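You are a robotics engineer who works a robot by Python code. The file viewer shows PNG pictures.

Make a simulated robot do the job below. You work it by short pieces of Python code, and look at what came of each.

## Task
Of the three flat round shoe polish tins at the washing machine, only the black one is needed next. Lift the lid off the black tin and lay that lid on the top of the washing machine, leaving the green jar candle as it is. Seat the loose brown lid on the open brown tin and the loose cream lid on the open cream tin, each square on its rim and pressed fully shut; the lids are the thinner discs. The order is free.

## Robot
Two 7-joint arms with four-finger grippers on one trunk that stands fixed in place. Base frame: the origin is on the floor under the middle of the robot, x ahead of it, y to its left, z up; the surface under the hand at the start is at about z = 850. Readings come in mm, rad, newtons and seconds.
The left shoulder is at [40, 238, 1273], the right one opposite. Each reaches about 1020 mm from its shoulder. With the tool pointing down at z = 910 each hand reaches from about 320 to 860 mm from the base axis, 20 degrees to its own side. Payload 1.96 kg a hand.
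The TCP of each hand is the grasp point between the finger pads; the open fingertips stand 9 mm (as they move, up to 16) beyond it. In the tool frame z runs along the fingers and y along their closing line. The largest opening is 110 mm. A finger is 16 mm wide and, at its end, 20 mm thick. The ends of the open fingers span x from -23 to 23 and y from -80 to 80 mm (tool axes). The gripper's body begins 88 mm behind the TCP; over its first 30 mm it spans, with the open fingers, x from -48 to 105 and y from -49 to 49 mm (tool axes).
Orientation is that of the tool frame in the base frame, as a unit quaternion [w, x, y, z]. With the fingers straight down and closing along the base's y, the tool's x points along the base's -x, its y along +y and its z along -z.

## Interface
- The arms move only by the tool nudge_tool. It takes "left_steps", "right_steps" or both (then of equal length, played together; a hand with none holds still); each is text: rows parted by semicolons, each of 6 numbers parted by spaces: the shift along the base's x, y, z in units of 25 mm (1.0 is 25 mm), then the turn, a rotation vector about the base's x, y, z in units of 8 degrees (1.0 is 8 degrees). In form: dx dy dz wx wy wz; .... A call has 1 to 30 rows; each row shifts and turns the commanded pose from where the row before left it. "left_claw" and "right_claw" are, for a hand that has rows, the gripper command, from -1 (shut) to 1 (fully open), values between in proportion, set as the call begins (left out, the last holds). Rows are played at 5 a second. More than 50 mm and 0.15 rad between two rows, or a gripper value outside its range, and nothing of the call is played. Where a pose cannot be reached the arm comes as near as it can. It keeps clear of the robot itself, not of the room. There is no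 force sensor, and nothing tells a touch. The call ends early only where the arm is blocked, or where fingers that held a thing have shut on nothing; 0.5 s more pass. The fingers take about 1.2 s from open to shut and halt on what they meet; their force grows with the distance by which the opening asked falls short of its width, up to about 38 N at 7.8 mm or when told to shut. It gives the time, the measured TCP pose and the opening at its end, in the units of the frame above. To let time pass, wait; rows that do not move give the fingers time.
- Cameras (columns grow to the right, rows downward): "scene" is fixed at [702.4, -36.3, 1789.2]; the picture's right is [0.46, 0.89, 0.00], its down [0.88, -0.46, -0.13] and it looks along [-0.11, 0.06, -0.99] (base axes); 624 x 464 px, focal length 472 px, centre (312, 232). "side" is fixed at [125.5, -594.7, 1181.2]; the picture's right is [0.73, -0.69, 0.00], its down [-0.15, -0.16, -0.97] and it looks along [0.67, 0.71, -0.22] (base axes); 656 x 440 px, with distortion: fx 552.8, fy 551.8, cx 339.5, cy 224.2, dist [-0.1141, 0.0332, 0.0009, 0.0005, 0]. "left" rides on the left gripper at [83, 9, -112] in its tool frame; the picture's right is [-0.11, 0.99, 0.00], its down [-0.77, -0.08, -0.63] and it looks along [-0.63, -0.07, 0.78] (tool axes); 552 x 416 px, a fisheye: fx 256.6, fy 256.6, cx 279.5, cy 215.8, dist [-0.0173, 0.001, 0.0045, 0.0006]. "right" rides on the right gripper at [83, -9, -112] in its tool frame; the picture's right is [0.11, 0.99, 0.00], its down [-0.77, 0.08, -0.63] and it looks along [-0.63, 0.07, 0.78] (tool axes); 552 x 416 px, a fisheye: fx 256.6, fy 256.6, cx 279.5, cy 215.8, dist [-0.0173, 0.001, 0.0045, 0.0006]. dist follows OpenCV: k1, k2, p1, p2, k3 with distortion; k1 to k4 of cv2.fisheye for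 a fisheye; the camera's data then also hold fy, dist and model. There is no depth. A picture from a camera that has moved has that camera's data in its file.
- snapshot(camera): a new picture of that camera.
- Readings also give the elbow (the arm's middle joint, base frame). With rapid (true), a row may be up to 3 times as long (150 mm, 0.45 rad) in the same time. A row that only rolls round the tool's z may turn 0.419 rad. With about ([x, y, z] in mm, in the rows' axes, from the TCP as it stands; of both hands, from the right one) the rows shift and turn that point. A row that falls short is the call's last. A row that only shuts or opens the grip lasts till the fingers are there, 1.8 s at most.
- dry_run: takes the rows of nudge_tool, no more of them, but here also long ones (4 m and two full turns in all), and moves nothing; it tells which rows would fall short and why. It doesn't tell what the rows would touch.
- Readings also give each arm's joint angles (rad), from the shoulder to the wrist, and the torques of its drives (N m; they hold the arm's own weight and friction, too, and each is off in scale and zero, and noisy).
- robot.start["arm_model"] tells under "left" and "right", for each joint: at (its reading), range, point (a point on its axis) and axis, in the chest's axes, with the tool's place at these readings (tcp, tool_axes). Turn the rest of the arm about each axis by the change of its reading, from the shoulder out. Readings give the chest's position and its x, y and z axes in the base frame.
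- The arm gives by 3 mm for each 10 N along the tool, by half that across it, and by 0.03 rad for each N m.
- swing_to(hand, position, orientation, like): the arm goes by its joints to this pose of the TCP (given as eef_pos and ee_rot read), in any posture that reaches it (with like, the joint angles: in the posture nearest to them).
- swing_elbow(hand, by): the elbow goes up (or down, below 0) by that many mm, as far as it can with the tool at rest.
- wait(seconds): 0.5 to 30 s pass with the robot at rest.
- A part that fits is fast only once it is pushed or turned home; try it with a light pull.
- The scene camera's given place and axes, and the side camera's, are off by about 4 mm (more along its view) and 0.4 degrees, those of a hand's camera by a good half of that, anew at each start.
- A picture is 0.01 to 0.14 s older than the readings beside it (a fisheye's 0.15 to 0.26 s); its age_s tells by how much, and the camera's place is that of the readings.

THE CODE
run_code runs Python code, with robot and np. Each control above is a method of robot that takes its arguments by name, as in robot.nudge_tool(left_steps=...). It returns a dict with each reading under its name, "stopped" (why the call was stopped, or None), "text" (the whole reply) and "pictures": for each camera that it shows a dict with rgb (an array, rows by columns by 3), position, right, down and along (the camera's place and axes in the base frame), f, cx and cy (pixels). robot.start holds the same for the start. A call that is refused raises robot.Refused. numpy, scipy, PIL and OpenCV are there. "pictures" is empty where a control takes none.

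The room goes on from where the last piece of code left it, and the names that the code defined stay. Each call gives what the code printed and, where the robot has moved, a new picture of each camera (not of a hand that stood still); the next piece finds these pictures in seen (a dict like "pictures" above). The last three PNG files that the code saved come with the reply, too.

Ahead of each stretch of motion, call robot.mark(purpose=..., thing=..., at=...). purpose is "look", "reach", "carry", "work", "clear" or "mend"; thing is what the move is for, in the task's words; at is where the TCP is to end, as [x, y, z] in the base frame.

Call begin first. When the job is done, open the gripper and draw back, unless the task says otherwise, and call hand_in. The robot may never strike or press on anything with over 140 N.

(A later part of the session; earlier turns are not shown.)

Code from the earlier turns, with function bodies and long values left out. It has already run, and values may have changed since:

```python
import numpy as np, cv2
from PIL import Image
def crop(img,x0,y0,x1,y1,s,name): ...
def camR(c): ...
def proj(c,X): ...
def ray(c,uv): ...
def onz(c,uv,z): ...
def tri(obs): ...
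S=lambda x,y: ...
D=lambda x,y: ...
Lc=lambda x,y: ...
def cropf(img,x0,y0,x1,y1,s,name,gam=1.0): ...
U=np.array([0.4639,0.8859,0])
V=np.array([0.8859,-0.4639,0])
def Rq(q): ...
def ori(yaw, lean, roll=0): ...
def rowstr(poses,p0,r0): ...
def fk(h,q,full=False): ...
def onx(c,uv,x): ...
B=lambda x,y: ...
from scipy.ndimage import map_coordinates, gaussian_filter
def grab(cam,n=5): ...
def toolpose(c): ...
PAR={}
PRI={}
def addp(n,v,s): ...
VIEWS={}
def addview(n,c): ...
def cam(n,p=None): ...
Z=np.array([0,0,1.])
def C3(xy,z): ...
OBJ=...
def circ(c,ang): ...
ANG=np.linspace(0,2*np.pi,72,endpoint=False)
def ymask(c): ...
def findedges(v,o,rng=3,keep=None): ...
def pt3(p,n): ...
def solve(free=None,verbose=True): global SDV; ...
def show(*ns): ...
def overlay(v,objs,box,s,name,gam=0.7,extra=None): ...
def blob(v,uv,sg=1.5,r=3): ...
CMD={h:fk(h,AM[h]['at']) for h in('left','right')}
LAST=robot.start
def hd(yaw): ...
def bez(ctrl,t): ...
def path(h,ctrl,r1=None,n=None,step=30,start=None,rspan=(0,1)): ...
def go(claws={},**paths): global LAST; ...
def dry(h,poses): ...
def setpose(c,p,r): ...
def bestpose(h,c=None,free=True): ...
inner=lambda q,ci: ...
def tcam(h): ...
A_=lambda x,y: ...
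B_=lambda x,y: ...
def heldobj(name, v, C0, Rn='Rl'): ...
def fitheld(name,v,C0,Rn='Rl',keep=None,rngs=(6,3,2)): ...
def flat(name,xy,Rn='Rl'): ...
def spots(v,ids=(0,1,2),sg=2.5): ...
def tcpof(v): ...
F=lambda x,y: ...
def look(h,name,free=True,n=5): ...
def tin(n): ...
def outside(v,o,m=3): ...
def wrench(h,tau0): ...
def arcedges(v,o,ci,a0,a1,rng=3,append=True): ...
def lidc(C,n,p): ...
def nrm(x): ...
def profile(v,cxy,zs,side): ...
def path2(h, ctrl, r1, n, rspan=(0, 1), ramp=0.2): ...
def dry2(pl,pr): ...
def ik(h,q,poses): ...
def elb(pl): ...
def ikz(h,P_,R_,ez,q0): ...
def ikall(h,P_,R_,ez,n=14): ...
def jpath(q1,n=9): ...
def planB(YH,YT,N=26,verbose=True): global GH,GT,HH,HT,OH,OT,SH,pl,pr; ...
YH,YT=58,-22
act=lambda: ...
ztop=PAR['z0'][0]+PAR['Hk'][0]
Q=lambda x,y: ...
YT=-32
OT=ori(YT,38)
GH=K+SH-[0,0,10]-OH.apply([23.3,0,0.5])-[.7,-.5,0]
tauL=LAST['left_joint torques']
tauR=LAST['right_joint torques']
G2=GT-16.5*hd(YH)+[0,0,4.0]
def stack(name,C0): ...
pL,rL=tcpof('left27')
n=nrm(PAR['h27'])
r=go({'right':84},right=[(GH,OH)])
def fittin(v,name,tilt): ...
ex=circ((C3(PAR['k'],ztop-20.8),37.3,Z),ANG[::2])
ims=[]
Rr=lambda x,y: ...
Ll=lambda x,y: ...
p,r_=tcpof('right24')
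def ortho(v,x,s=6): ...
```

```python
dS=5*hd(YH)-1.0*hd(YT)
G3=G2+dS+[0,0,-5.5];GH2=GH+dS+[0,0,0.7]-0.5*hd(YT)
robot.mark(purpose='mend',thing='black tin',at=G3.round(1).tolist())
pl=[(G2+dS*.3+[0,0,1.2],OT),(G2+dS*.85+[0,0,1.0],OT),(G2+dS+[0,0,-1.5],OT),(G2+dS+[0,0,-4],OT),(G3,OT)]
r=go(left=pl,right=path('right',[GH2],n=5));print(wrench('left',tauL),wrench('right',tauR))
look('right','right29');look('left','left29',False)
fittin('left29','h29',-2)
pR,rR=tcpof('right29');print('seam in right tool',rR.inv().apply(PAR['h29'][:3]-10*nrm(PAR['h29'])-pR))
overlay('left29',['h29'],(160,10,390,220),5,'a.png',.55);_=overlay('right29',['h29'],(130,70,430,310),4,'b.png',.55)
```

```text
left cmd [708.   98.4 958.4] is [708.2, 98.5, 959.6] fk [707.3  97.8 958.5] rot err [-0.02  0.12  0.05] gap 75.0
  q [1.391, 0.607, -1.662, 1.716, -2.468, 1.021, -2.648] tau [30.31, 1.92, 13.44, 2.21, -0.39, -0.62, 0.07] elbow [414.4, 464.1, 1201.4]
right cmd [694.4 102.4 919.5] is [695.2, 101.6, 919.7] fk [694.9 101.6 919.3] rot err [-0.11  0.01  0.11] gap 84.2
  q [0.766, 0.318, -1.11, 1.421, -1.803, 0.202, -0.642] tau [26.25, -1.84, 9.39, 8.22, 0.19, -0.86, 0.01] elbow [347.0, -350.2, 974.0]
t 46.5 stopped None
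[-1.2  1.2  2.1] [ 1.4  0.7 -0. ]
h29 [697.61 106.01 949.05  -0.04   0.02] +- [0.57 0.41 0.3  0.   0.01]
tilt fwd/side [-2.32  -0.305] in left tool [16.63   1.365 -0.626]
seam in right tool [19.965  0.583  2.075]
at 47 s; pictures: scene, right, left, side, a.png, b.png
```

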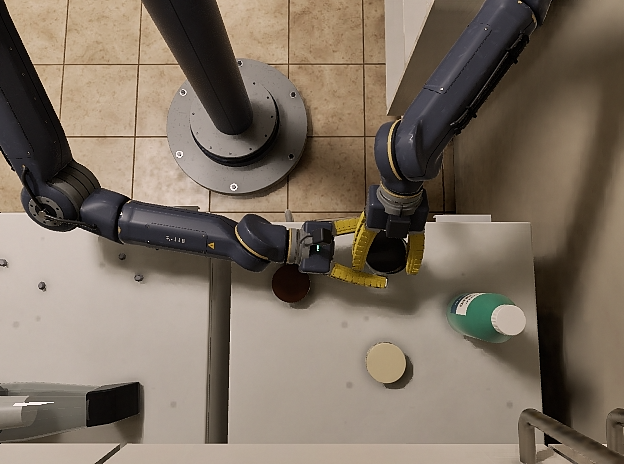

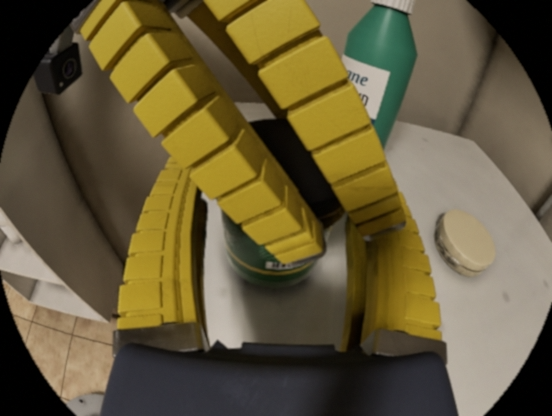

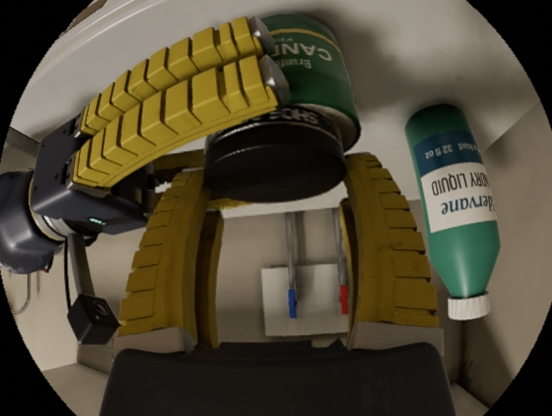

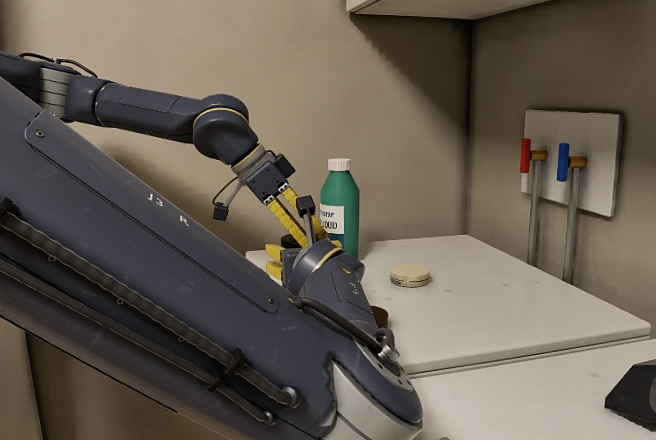

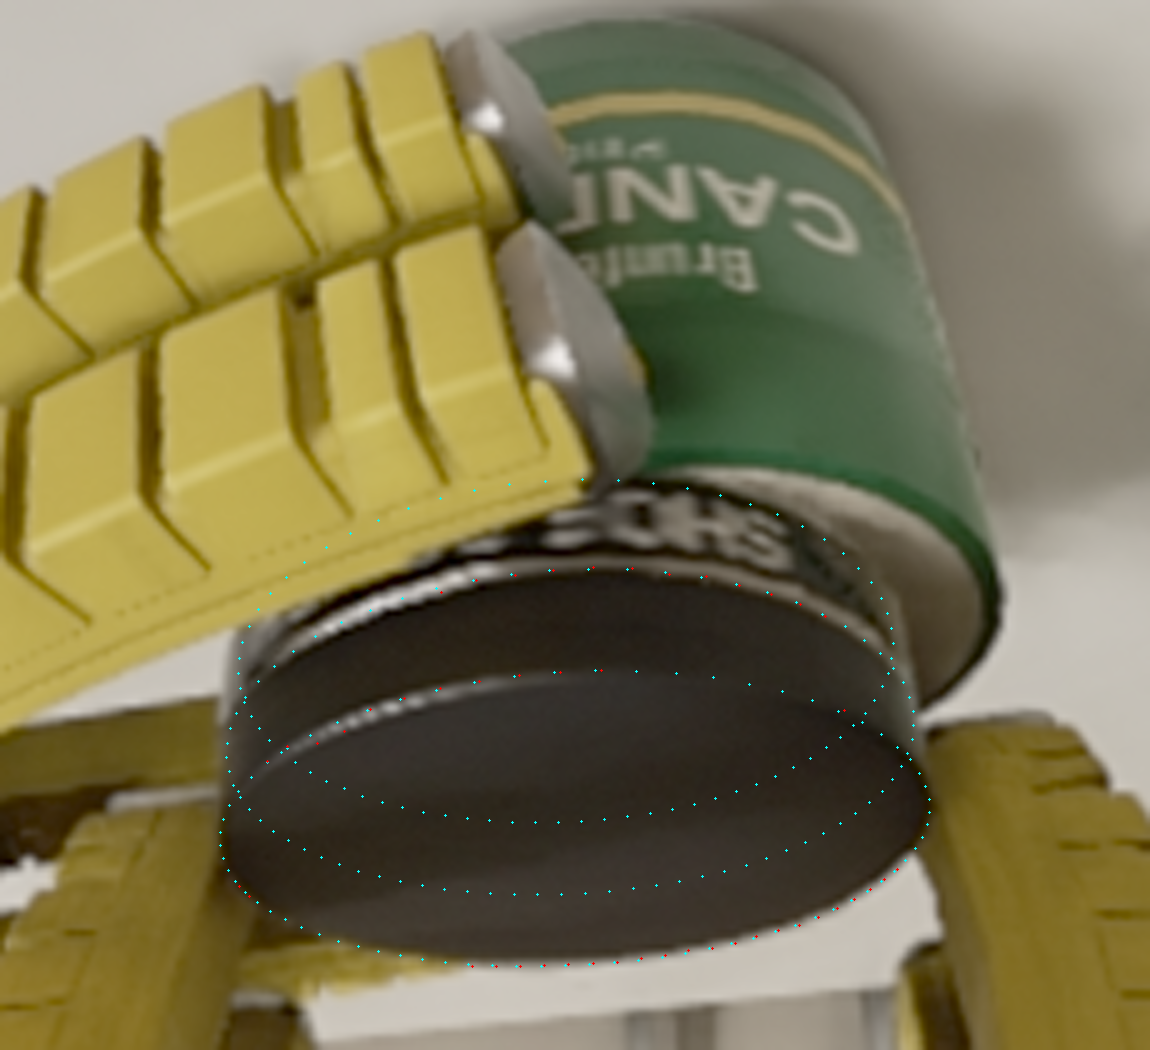

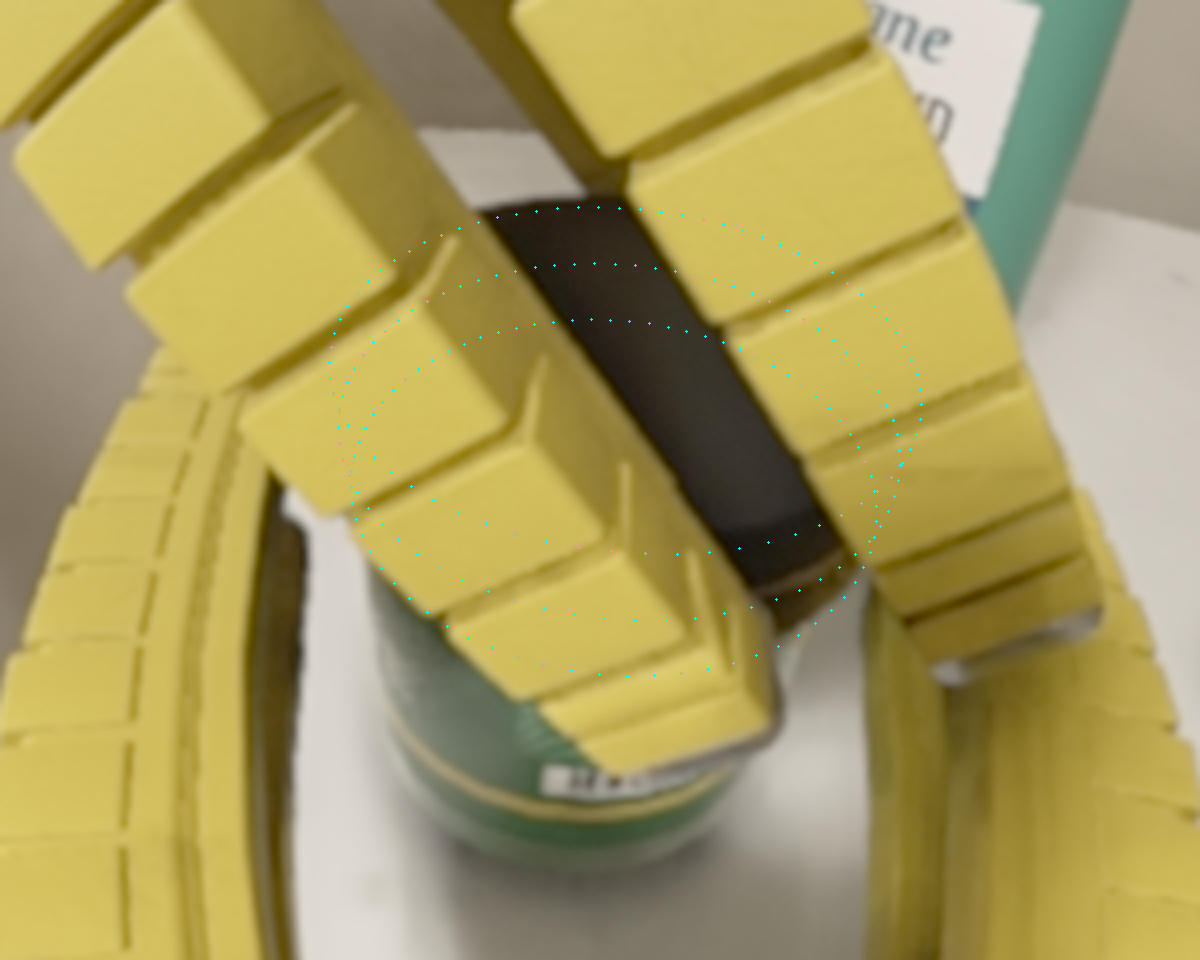

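```python
G4=G3+[0,0,-1.8];GH3=GH2+[0,0,1.3]+1.0*hd(YH)+0.3*hd(YT)
r=go(left=[(G4,OT)],right=[(GH3,OH)]);print(wrench('left',tauL),wrench('right',tauR))
look('right','right30');look('left','left30',False);fittin('left30','h30',-1)
robot.mark(purpose='mend',thing='black tin',at=GH3.round(1).tolist())
r=go({'right':0},right=[(GH3,OH)]);print(wrench('left',tauL),wrench('right',tauR),r['left_finger_gap'],r['left_eef_pos'])
look('right','right31',False);look('left','left31',False);fittin('left31','h31',-1)
Image.fromarray(np.hstack([cropf(VIEWS[v]['rgb'],185,10,375,210,4,None,.55) for v in('left30','left31')])).save('a.png')
Image.fromarray(np.hstack([cropf(VIEWS[v]['rgb'],140,90,420,340,3,None,.55) for v in('right30','right31')])).save('b.png')
```

```text
left cmd [708.   98.4 956.6] is [708.2, 98.4, 959.3] fk [708.2  98.2 958.6] rot err [-0.01  0.   -0.05] gap 75.0
  q [1.391, 0.607, -1.662, 1.714, -2.468, 1.019, -2.646] tau [28.95, 2.01, 11.8, 1.94, -0.1, -0.34, -0.07] elbow [414.4, 464.1, 1201.4]
right cmd [695.2 103.1 920.8] is [694.9, 102.6, 920.0] fk [695.2 102.4 920.3] rot err [-0.07  0.13  0.21] gap 84.2
  q [0.766, 0.316, -1.107, 1.421, -1.81, 0.206, -0.637] tau [26.11, -1.9, 9.29, 8.17, 0.19, -0.87, 0.0] elbow [347.1, -345.9, 974.1]
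t 47.0 stopped None
[-1.3  1.   4.7] [1.4 0.5 0.2]
h30 [697.48 105.88 948.92  -0.02   0.  ] +- [0.6  0.41 0.3  0.   0.01]
tilt fwd/side [-0.891 -0.425] in left tool [16.588  1.232 -0.821]
right cmd [695.2 103.1 920.8] is [694.6, 102.9, 919.7] fk [695.  102.9 920.2] rot err [-0.17 -0.02  0.19] gap 72.2
  q [0.763, 0.314, -1.103, 1.422, -1.829, 0.208, -0.625] tau [26.64, -1.51, 9.57, 7.67, 0.3, -1.09, -0.06] elbow [350.1, -345.8, 973.6]
t 48.3 stopped None
[0.1 0.1 4.4] [-0.1  0.5  0.3] 75.0 [708.3, 98.2, 959.3]
h31 [697.17 106.37 949.34  -0.01   0.  ] +- [0.63 0.45 0.32 0.   0.01]
tilt fwd/side [-0.51  -0.314] in left tool [16.755  1.343 -1.171]
at 48 s; pictures: scene, right, side, a.png, b.png
```

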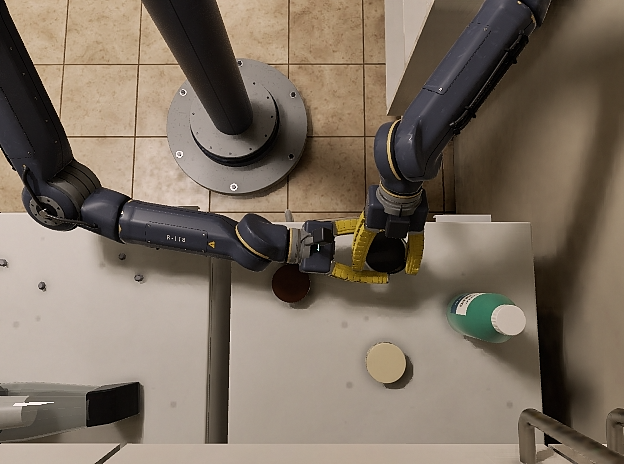

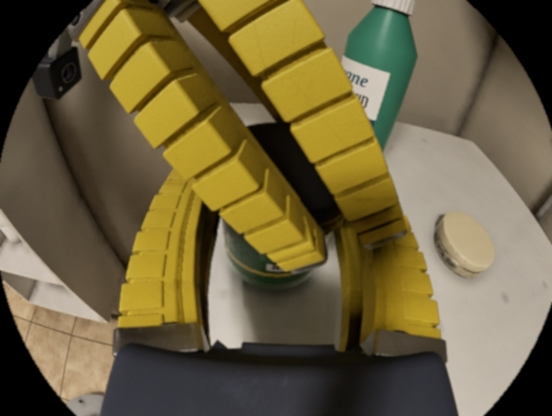

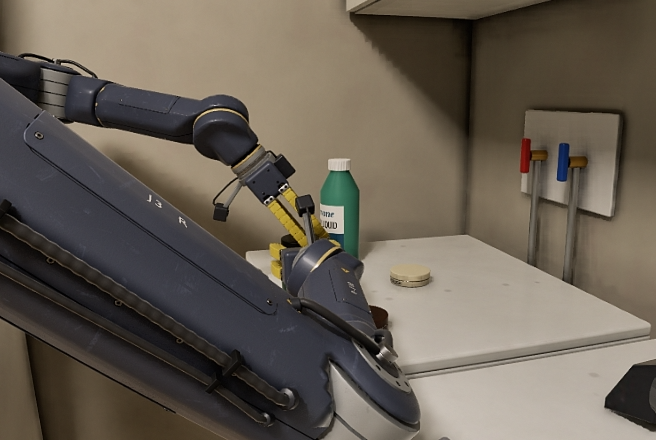

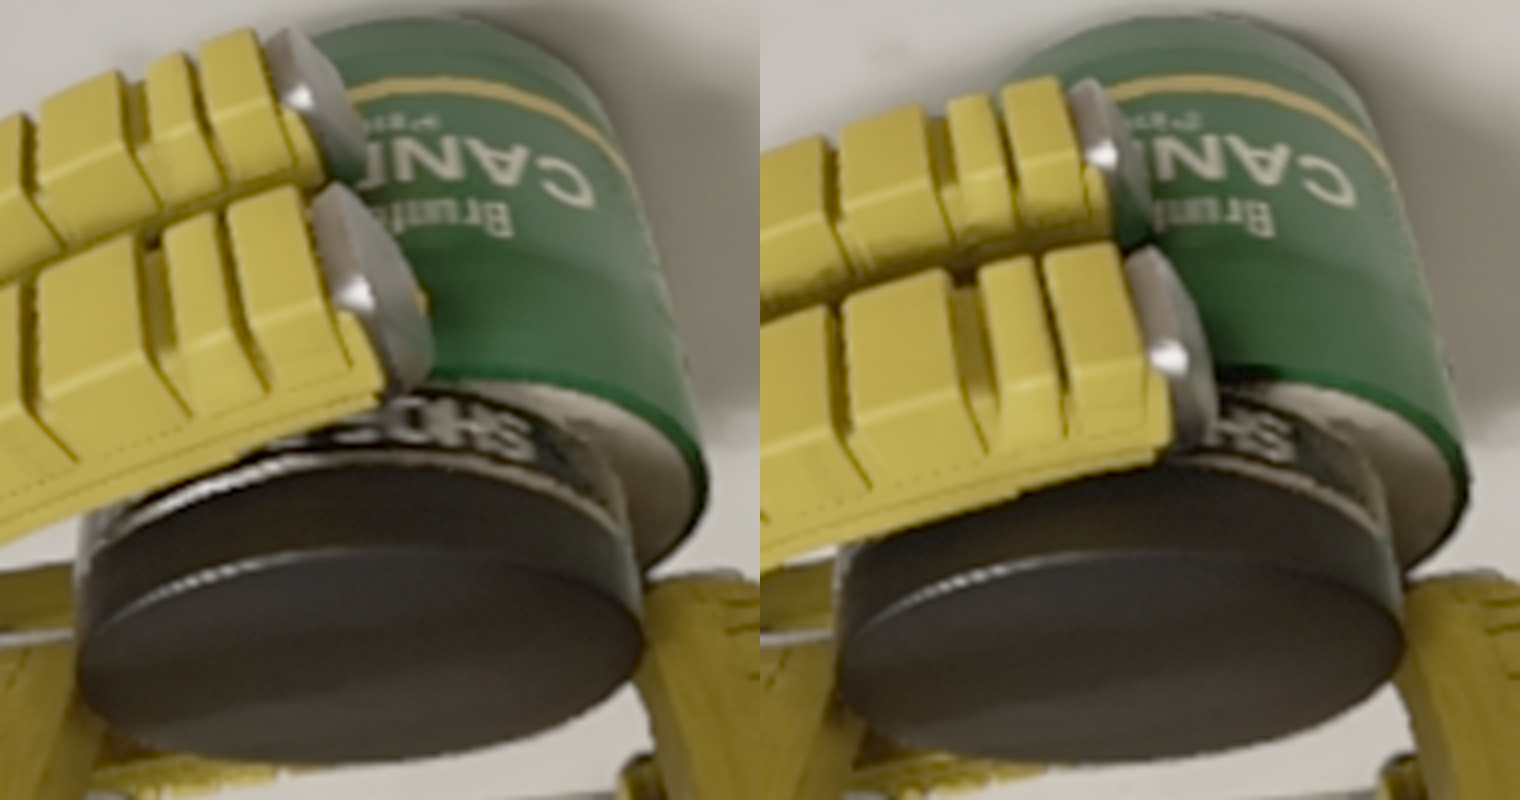

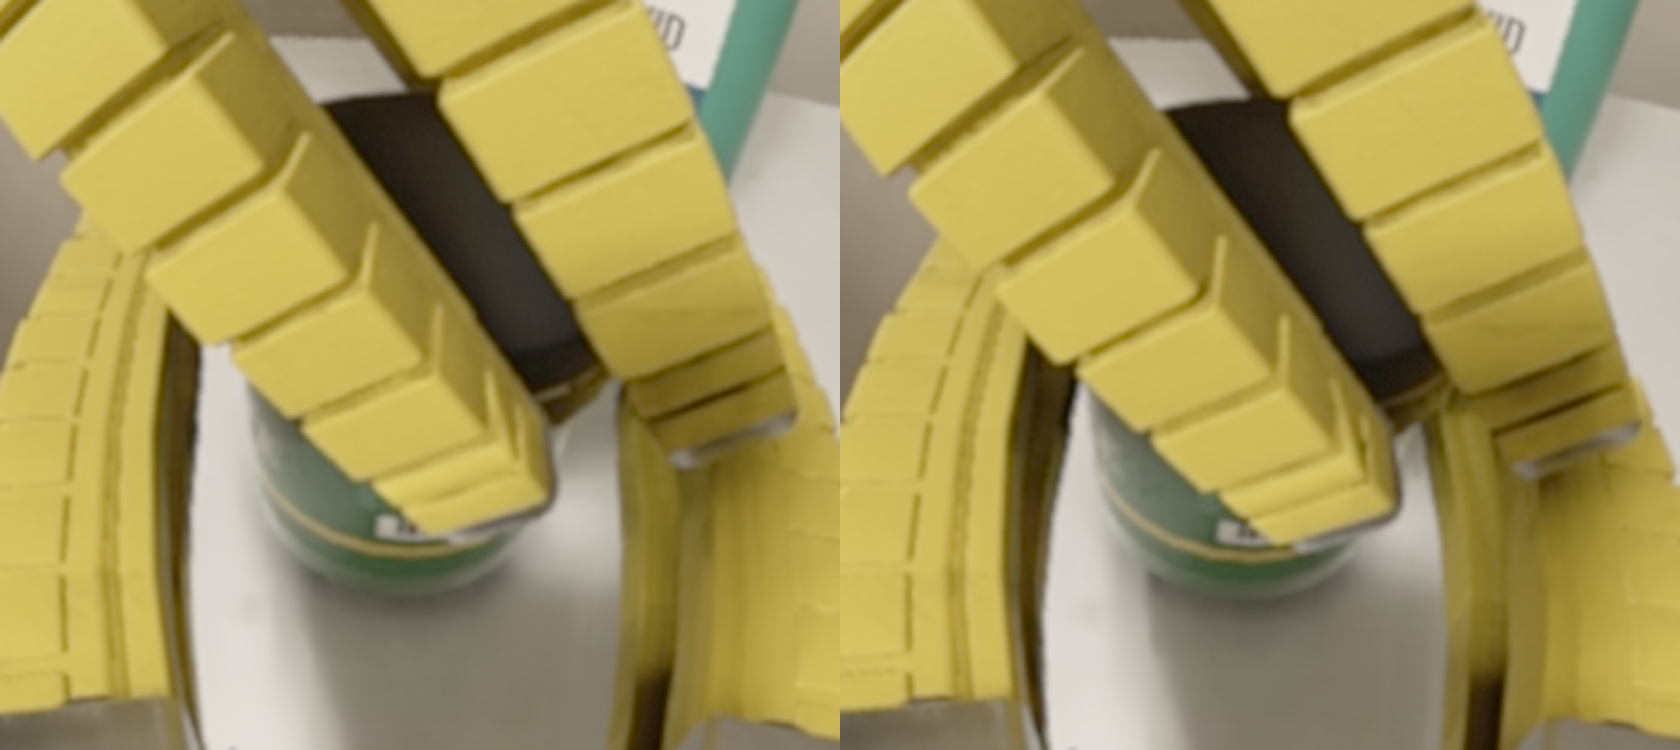

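```python
G5=np.array([G4[0],G4[1],968.5])
robot.mark(purpose='work',thing='lid of the black tin',at=G5.round(1).tolist())
r=go(left=path('left',[G5],n=4));print(wrench('left',tauL),wrench('right',tauR),r['right_finger_gap'],r['right_eef_pos'])
look('right','right32',False);look('left','left32',False);fittin('left32','h32',-1)
Image.fromarray(np.hstack([cropf(VIEWS[v]['rgb'],185,10,375,210,4,None,.55) for v in('left31','left32')])).save('a.png')
Image.fromarray(np.hstack([cropf(VIEWS[v]['rgb'],140,90,420,340,3,None,.55) for v in('right31','right32')])).save('b.png')
```

```text
left cmd [708.   98.4 968.5] is [708.3, 97.8, 968.2] fk [708.   97.3 968.7] rot err [-0.09  0.02  0.16] gap 74.6
  q [1.407, 0.609, -1.66, 1.723, -2.456, 1.03, -2.651] tau [32.06, 1.59, 13.91, 1.87, -0.31, -0.62, -0.02] elbow [416.9, 465.1, 1207.0]
t 49.4 stopped None
[-2.3  1.5  0.7] [ 0.9 -0.1  0.3] 71.5 [694.7, 102.9, 919.7]
h32 [697.8  105.52 958.65  -0.01  -0.  ] +- [0.85 0.55 0.43 0.01 0.  ]
tilt fwd/side [-0.55  -0.512] in left tool [16.351  1.299 -0.341]
at 49 s; pictures: scene, left, side, a.png, b.png
```

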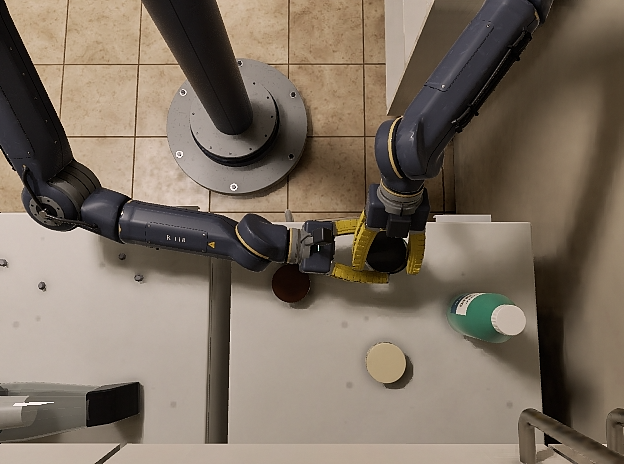

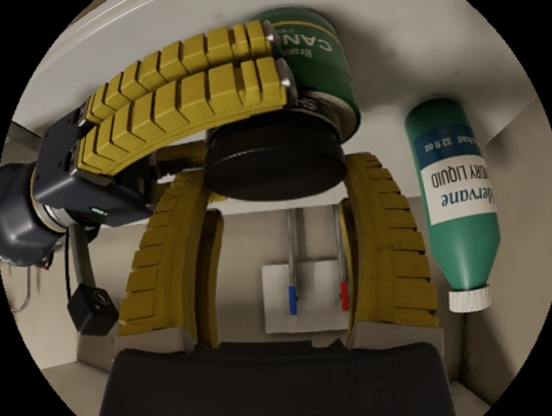

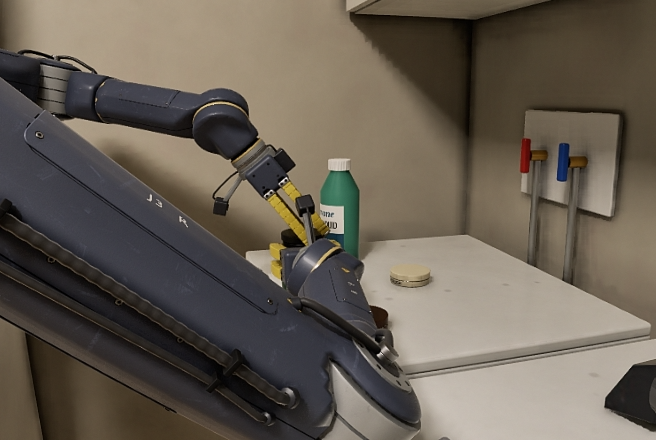

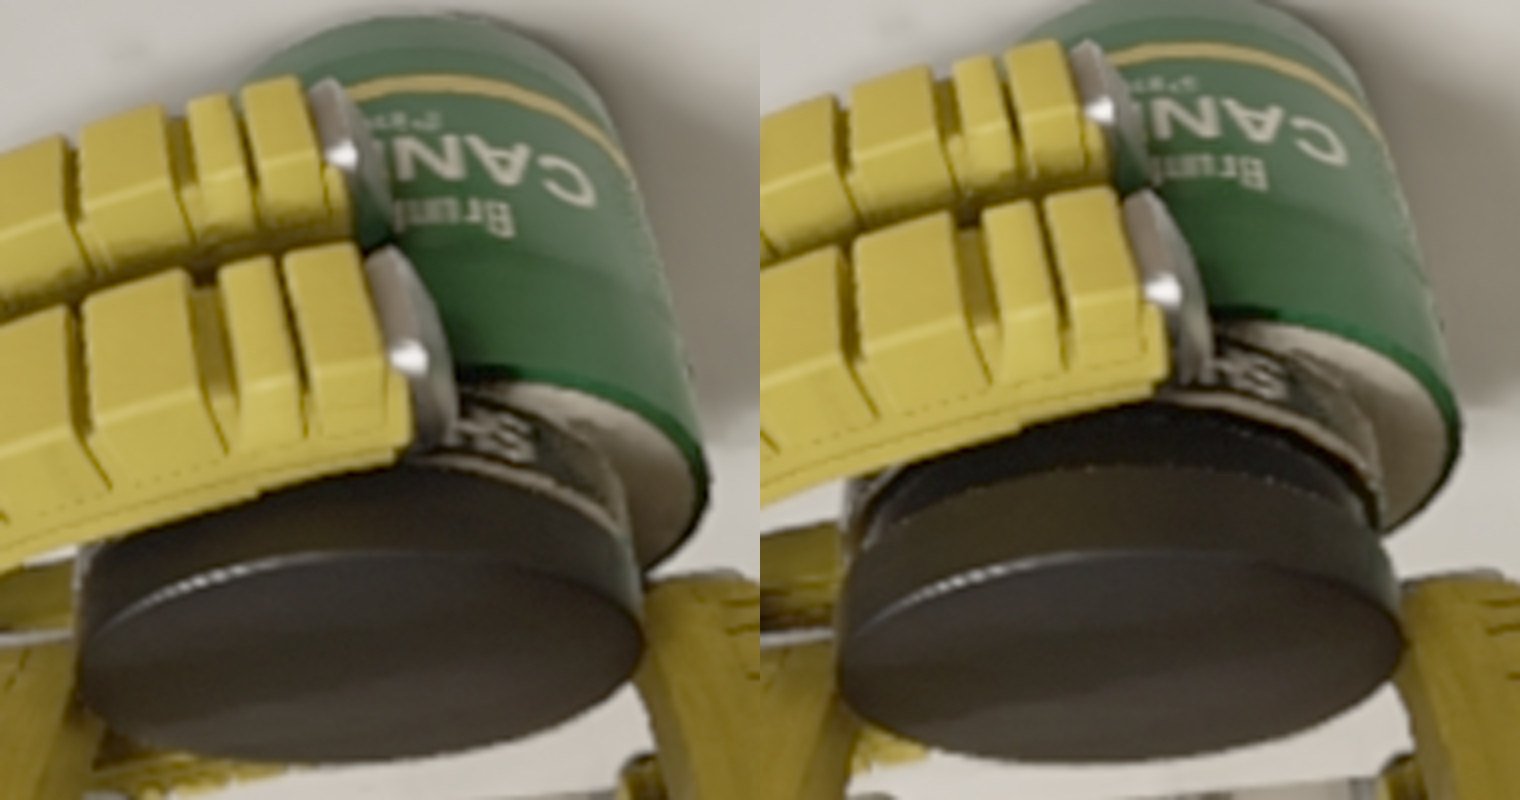

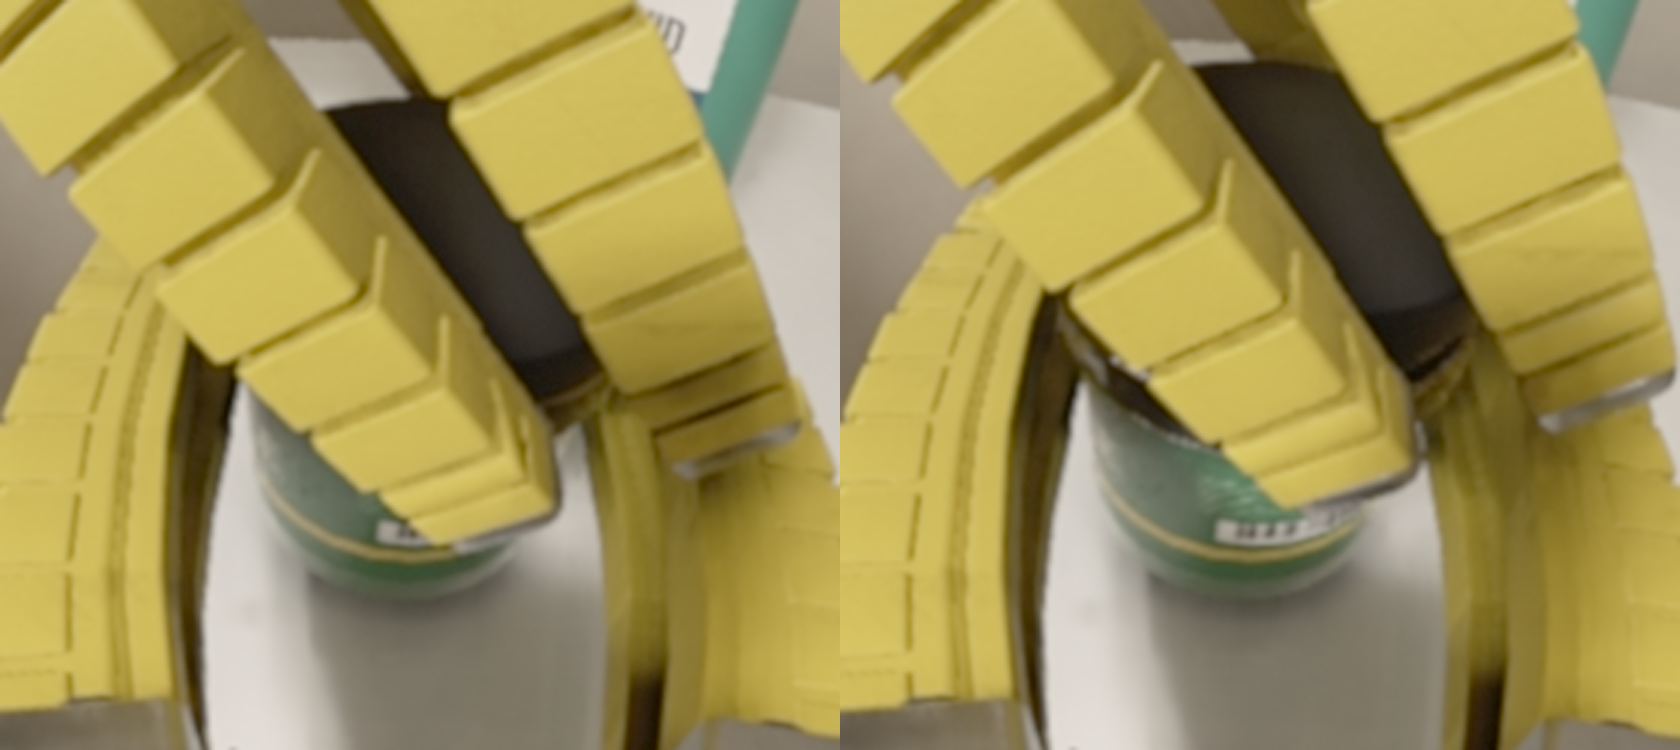

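```python
SP=568*U+572*V
off=PAR['h32'][:3]-tcpof('left32')[0]
PL=C3(SP[:2]-off[:2],872.8);p0=CMD['left'][0];dd=PL-p0;dd[2]=0
pa=path2('left',[p0+[0,0,55],p0+dd*.55+[0,0,35],p0+dd*1.08+[0,0,60],PL+[0,0,75],PL],OT,15,ramp=.35)
A=np.array([x[0] for x in pa]);print(np.c_[A,(A-p0)@U].round(1))
E=elb(pa);print(E[2::3,:5]);d=dry('left',pa);print(d)
if d.startswith('every') and E[:,4].min()>85:
    robot.mark(purpose='carry',thing='lid of the black tin',at=PL.round(1).tolist())
    r=go(left=pa);print(r['right_finger_gap'],np.array(r['left_elbow'])@U,np.array(r['left_elbow'])@V)
    look('right','right33',False);look('left','left33',False);addview('scene33',grab('scene'))
    cropf(VIEWS['left33']['rgb'],130,100,430,240,5,'a.png',.55);cropf(VIEWS['right33']['rgb'],150,100,410,310,5,'b.png',.55);_=cropf(VIEWS['scene33']['rgb'],325,195,535,350,6,'c.png',.55)
```

```text
[[ 708.    98.5  971.1    0.1]
 [ 708.6   99.7  979.     1.4]
 [ 711.9  105.5  990.3    8.1]
 [ 719.4  119.1 1000.1   23.6]
 [ 730.6  139.3 1005.7   46.7]
 [ 744.   163.6 1006.5   74.5]
 [ 757.2  187.5 1001.5  101.8]
 [ 769.   208.8  988.4  126.1]
 [ 776.7  222.7  965.9  142. ]
 [ 780.   228.6  939.   148.7]
 [ 780.7  230.   915.2  150.3]
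 [ 780.8  230.   896.6  150.4]
 [ 780.7  229.9  883.4  150.2]
 [ 780.7  229.8  875.4  150.1]
 [ 780.7  229.8  872.8  150.1]]
[[ 415.  471. 1222.  609.  149.]
 [ 400.  495. 1234.  624.  125.]
 [ 393.  503. 1225.  628.  114.]
 [ 400.  489. 1204.  618.  128.]
 [ 402.  482. 1194.  614.  133.]]
every row is in reach
left cmd [780.7 229.8 872.8] is [780.5, 229.6, 872.7] fk [779.6 229.6 873.1] rot err [-0.18 -0.06  0.03] gap 74.6
  q [1.37, 0.658, -1.831, 1.33, -1.977, 0.592, -3.014] tau [33.38, 3.35, 12.59, 0.81, -0.11, -0.65, 0.07] elbow [401.6, 484.1, 1188.8]
t 52.8 stopped None
71.5 615.16643 131.20345
at 53 s; pictures: scene, left, side, a.png, b.png, c.png
```

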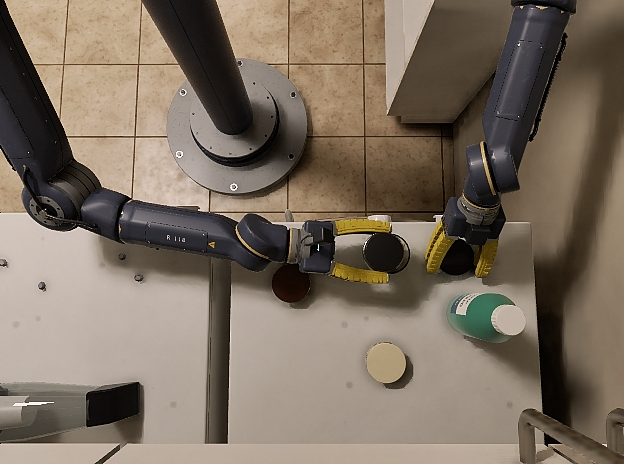

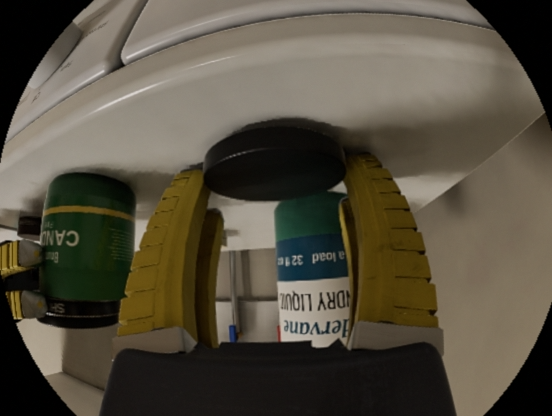

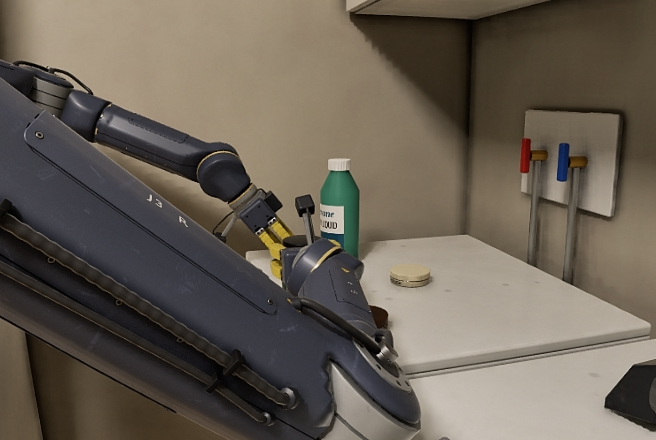

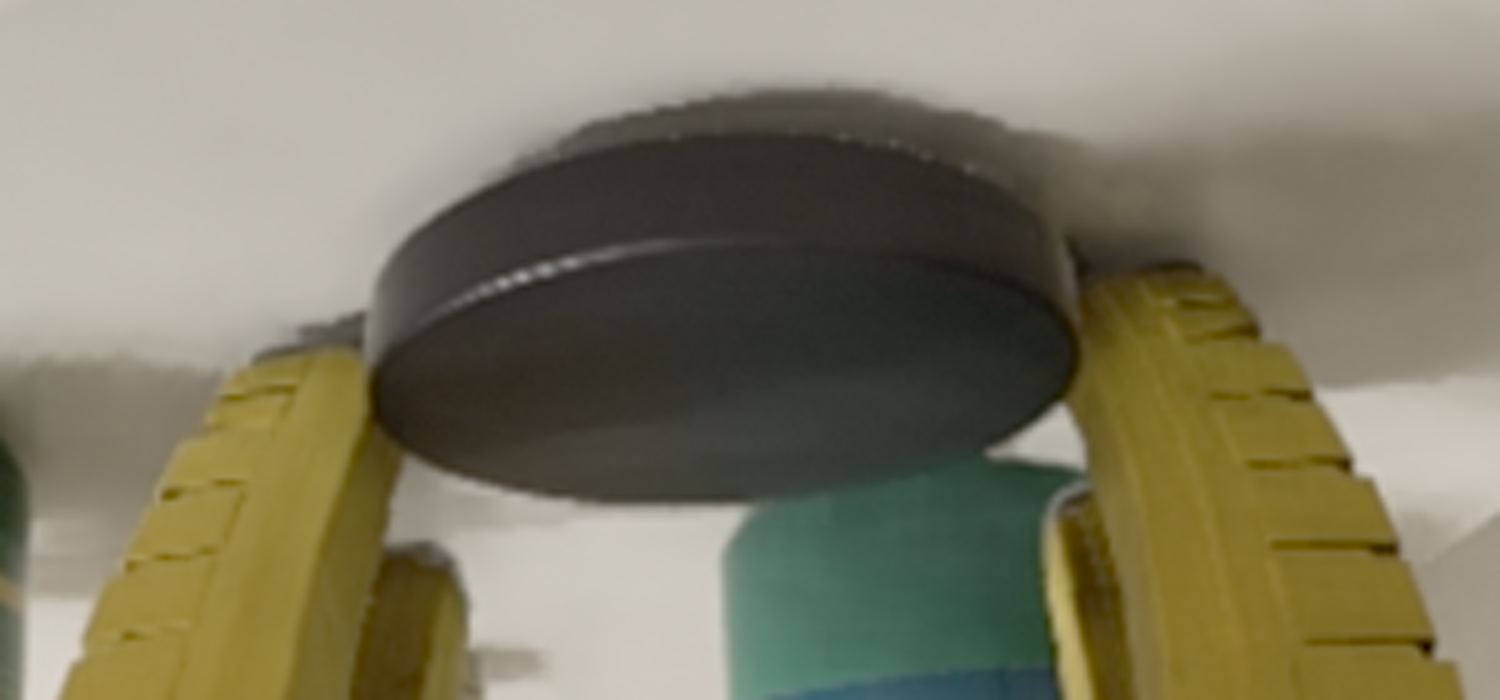

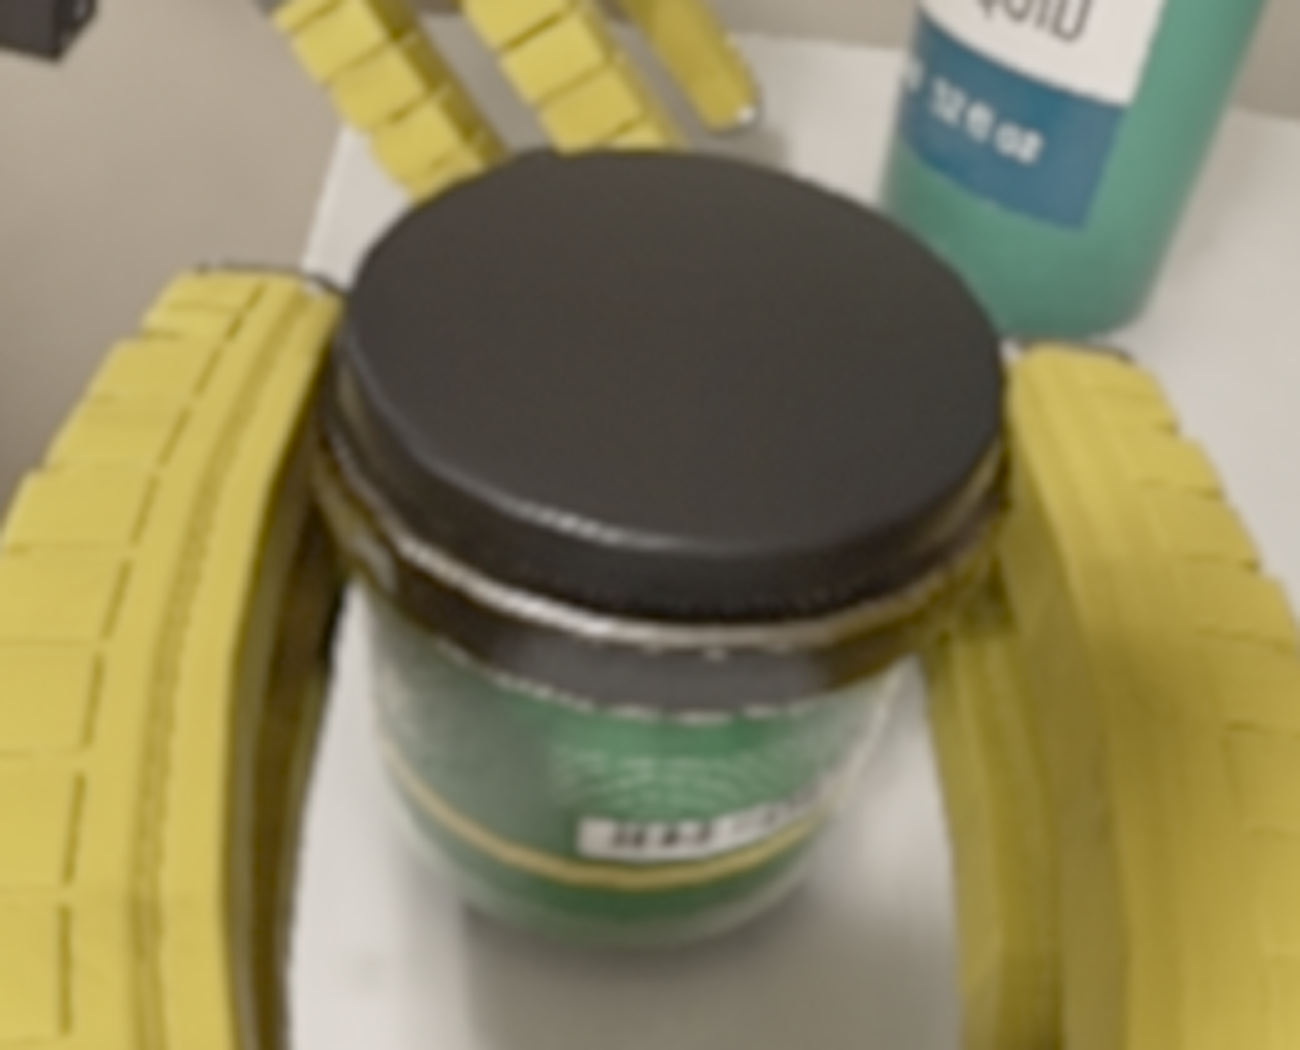

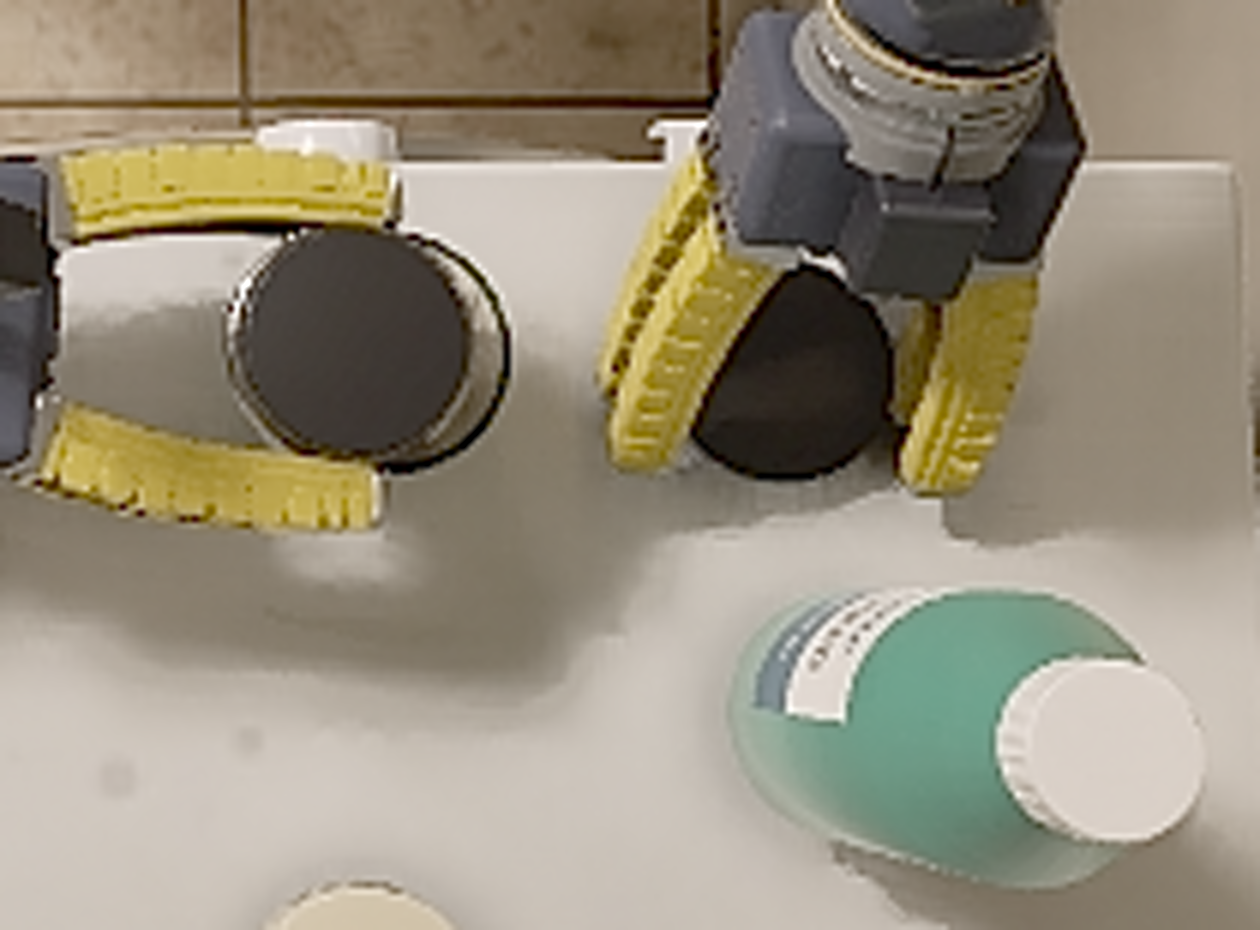

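```python
tauL2=LAST['left_joint torques']
dS=5.5*hd(YH);GH4=GH3+dS+[0,0,-0.7];PL2=PL+[0,0,-1.2]
robot.mark(purpose='carry',thing='open black tin, back on the candle',at=GH4.round(1).tolist())
r=go(left=path('left',[PL2],n=4),right=[(GH3+dS*.15+[0,0,1.8],OH),(GH3+dS*.7+[0,0,2.2],OH),(GH3+dS+[0,0,1],OH),(GH4,OH)])
print(wrench('left',tauL2),wrench('right',tauR))
addview('scene34',grab('scene'))
robot.mark(purpose='clear',thing='black tin and its lid',at=(GH4-OH.apply([0,0,120])+[0,0,70]).round(1).tolist())
r=go({'left':92,'right':92},left=[(PL2+[0,0,1],OT)],right=[(GH4,OH)])
look('right','right35',False);look('left','left35',False);addview('scene35',grab('scene'))
cropf(VIEWS['left35']['rgb'],0,100,430,340,3,'a.png',.55);cropf(VIEWS['right35']['rgb'],150,100,410,310,4,'b.png',.55);_=cropf(VIEWS['scene35']['rgb'],325,195,535,350,6,'c.png',.55)
```

```text
left cmd [780.7 229.8 871.6] is [780.5, 229.6, 872.6] fk [779.4 230.5 871.6] rot err [-0.18 -0.06  0.03] gap 75.0
  q [1.368, 0.658, -1.831, 1.328, -1.977, 0.592, -3.014] tau [30.96, 2.8, 11.6, 0.54, 0.09, -0.54, -0.08] elbow [399.6, 483.1, 1193.8]
right cmd [698.1 107.8 920.1] is [698.7, 108.6, 920.0] fk [698.7 107.  919.7] rot err [-0.28  0.01  0.3 ] gap 71.5
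  q [0.773, 0.304, -1.112, 1.403, -1.796, 0.201, -0.649] tau [24.65, -1.71, 7.45, 7.09, 0.12, -0.4, -0.01] elbow [350.5, -343.9, 976.1]
t 53.9 stopped None
[-1.9  0.8  4.1] [ 0.7 -0.7  3.3]
left cmd [780.7 229.8 872.6] is [780.4, 229.9, 872.3] fk [779.8 229.7 873.1] rot err [-0.08 -0.09  0.07] gap 93.0
  q [1.37, 0.658, -1.831, 1.33, -1.979, 0.592, -3.012] tau [33.04, 2.82, 12.71, 0.58, -0.01, -0.82, -0.03] elbow [399.1, 483.8, 1190.5]
right cmd [698.1 107.8 920.1] is [697.5, 108.2, 917.7] fk [698.1 107.4 917.9] rot err [-0.17 -0.02  0.19] gap 92.4
  q [0.773, 0.304, -1.117, 1.4, -1.775, 0.194, -0.665] tau [27.04, -1.77, 9.53, 8.25, 0.3, -0.96, -0.06] elbow [350.5, -343.9, 976.1]
t 54.6 stopped None
at 55 s; pictures: scene, right, left, side, a.png, b.png, c.png
```

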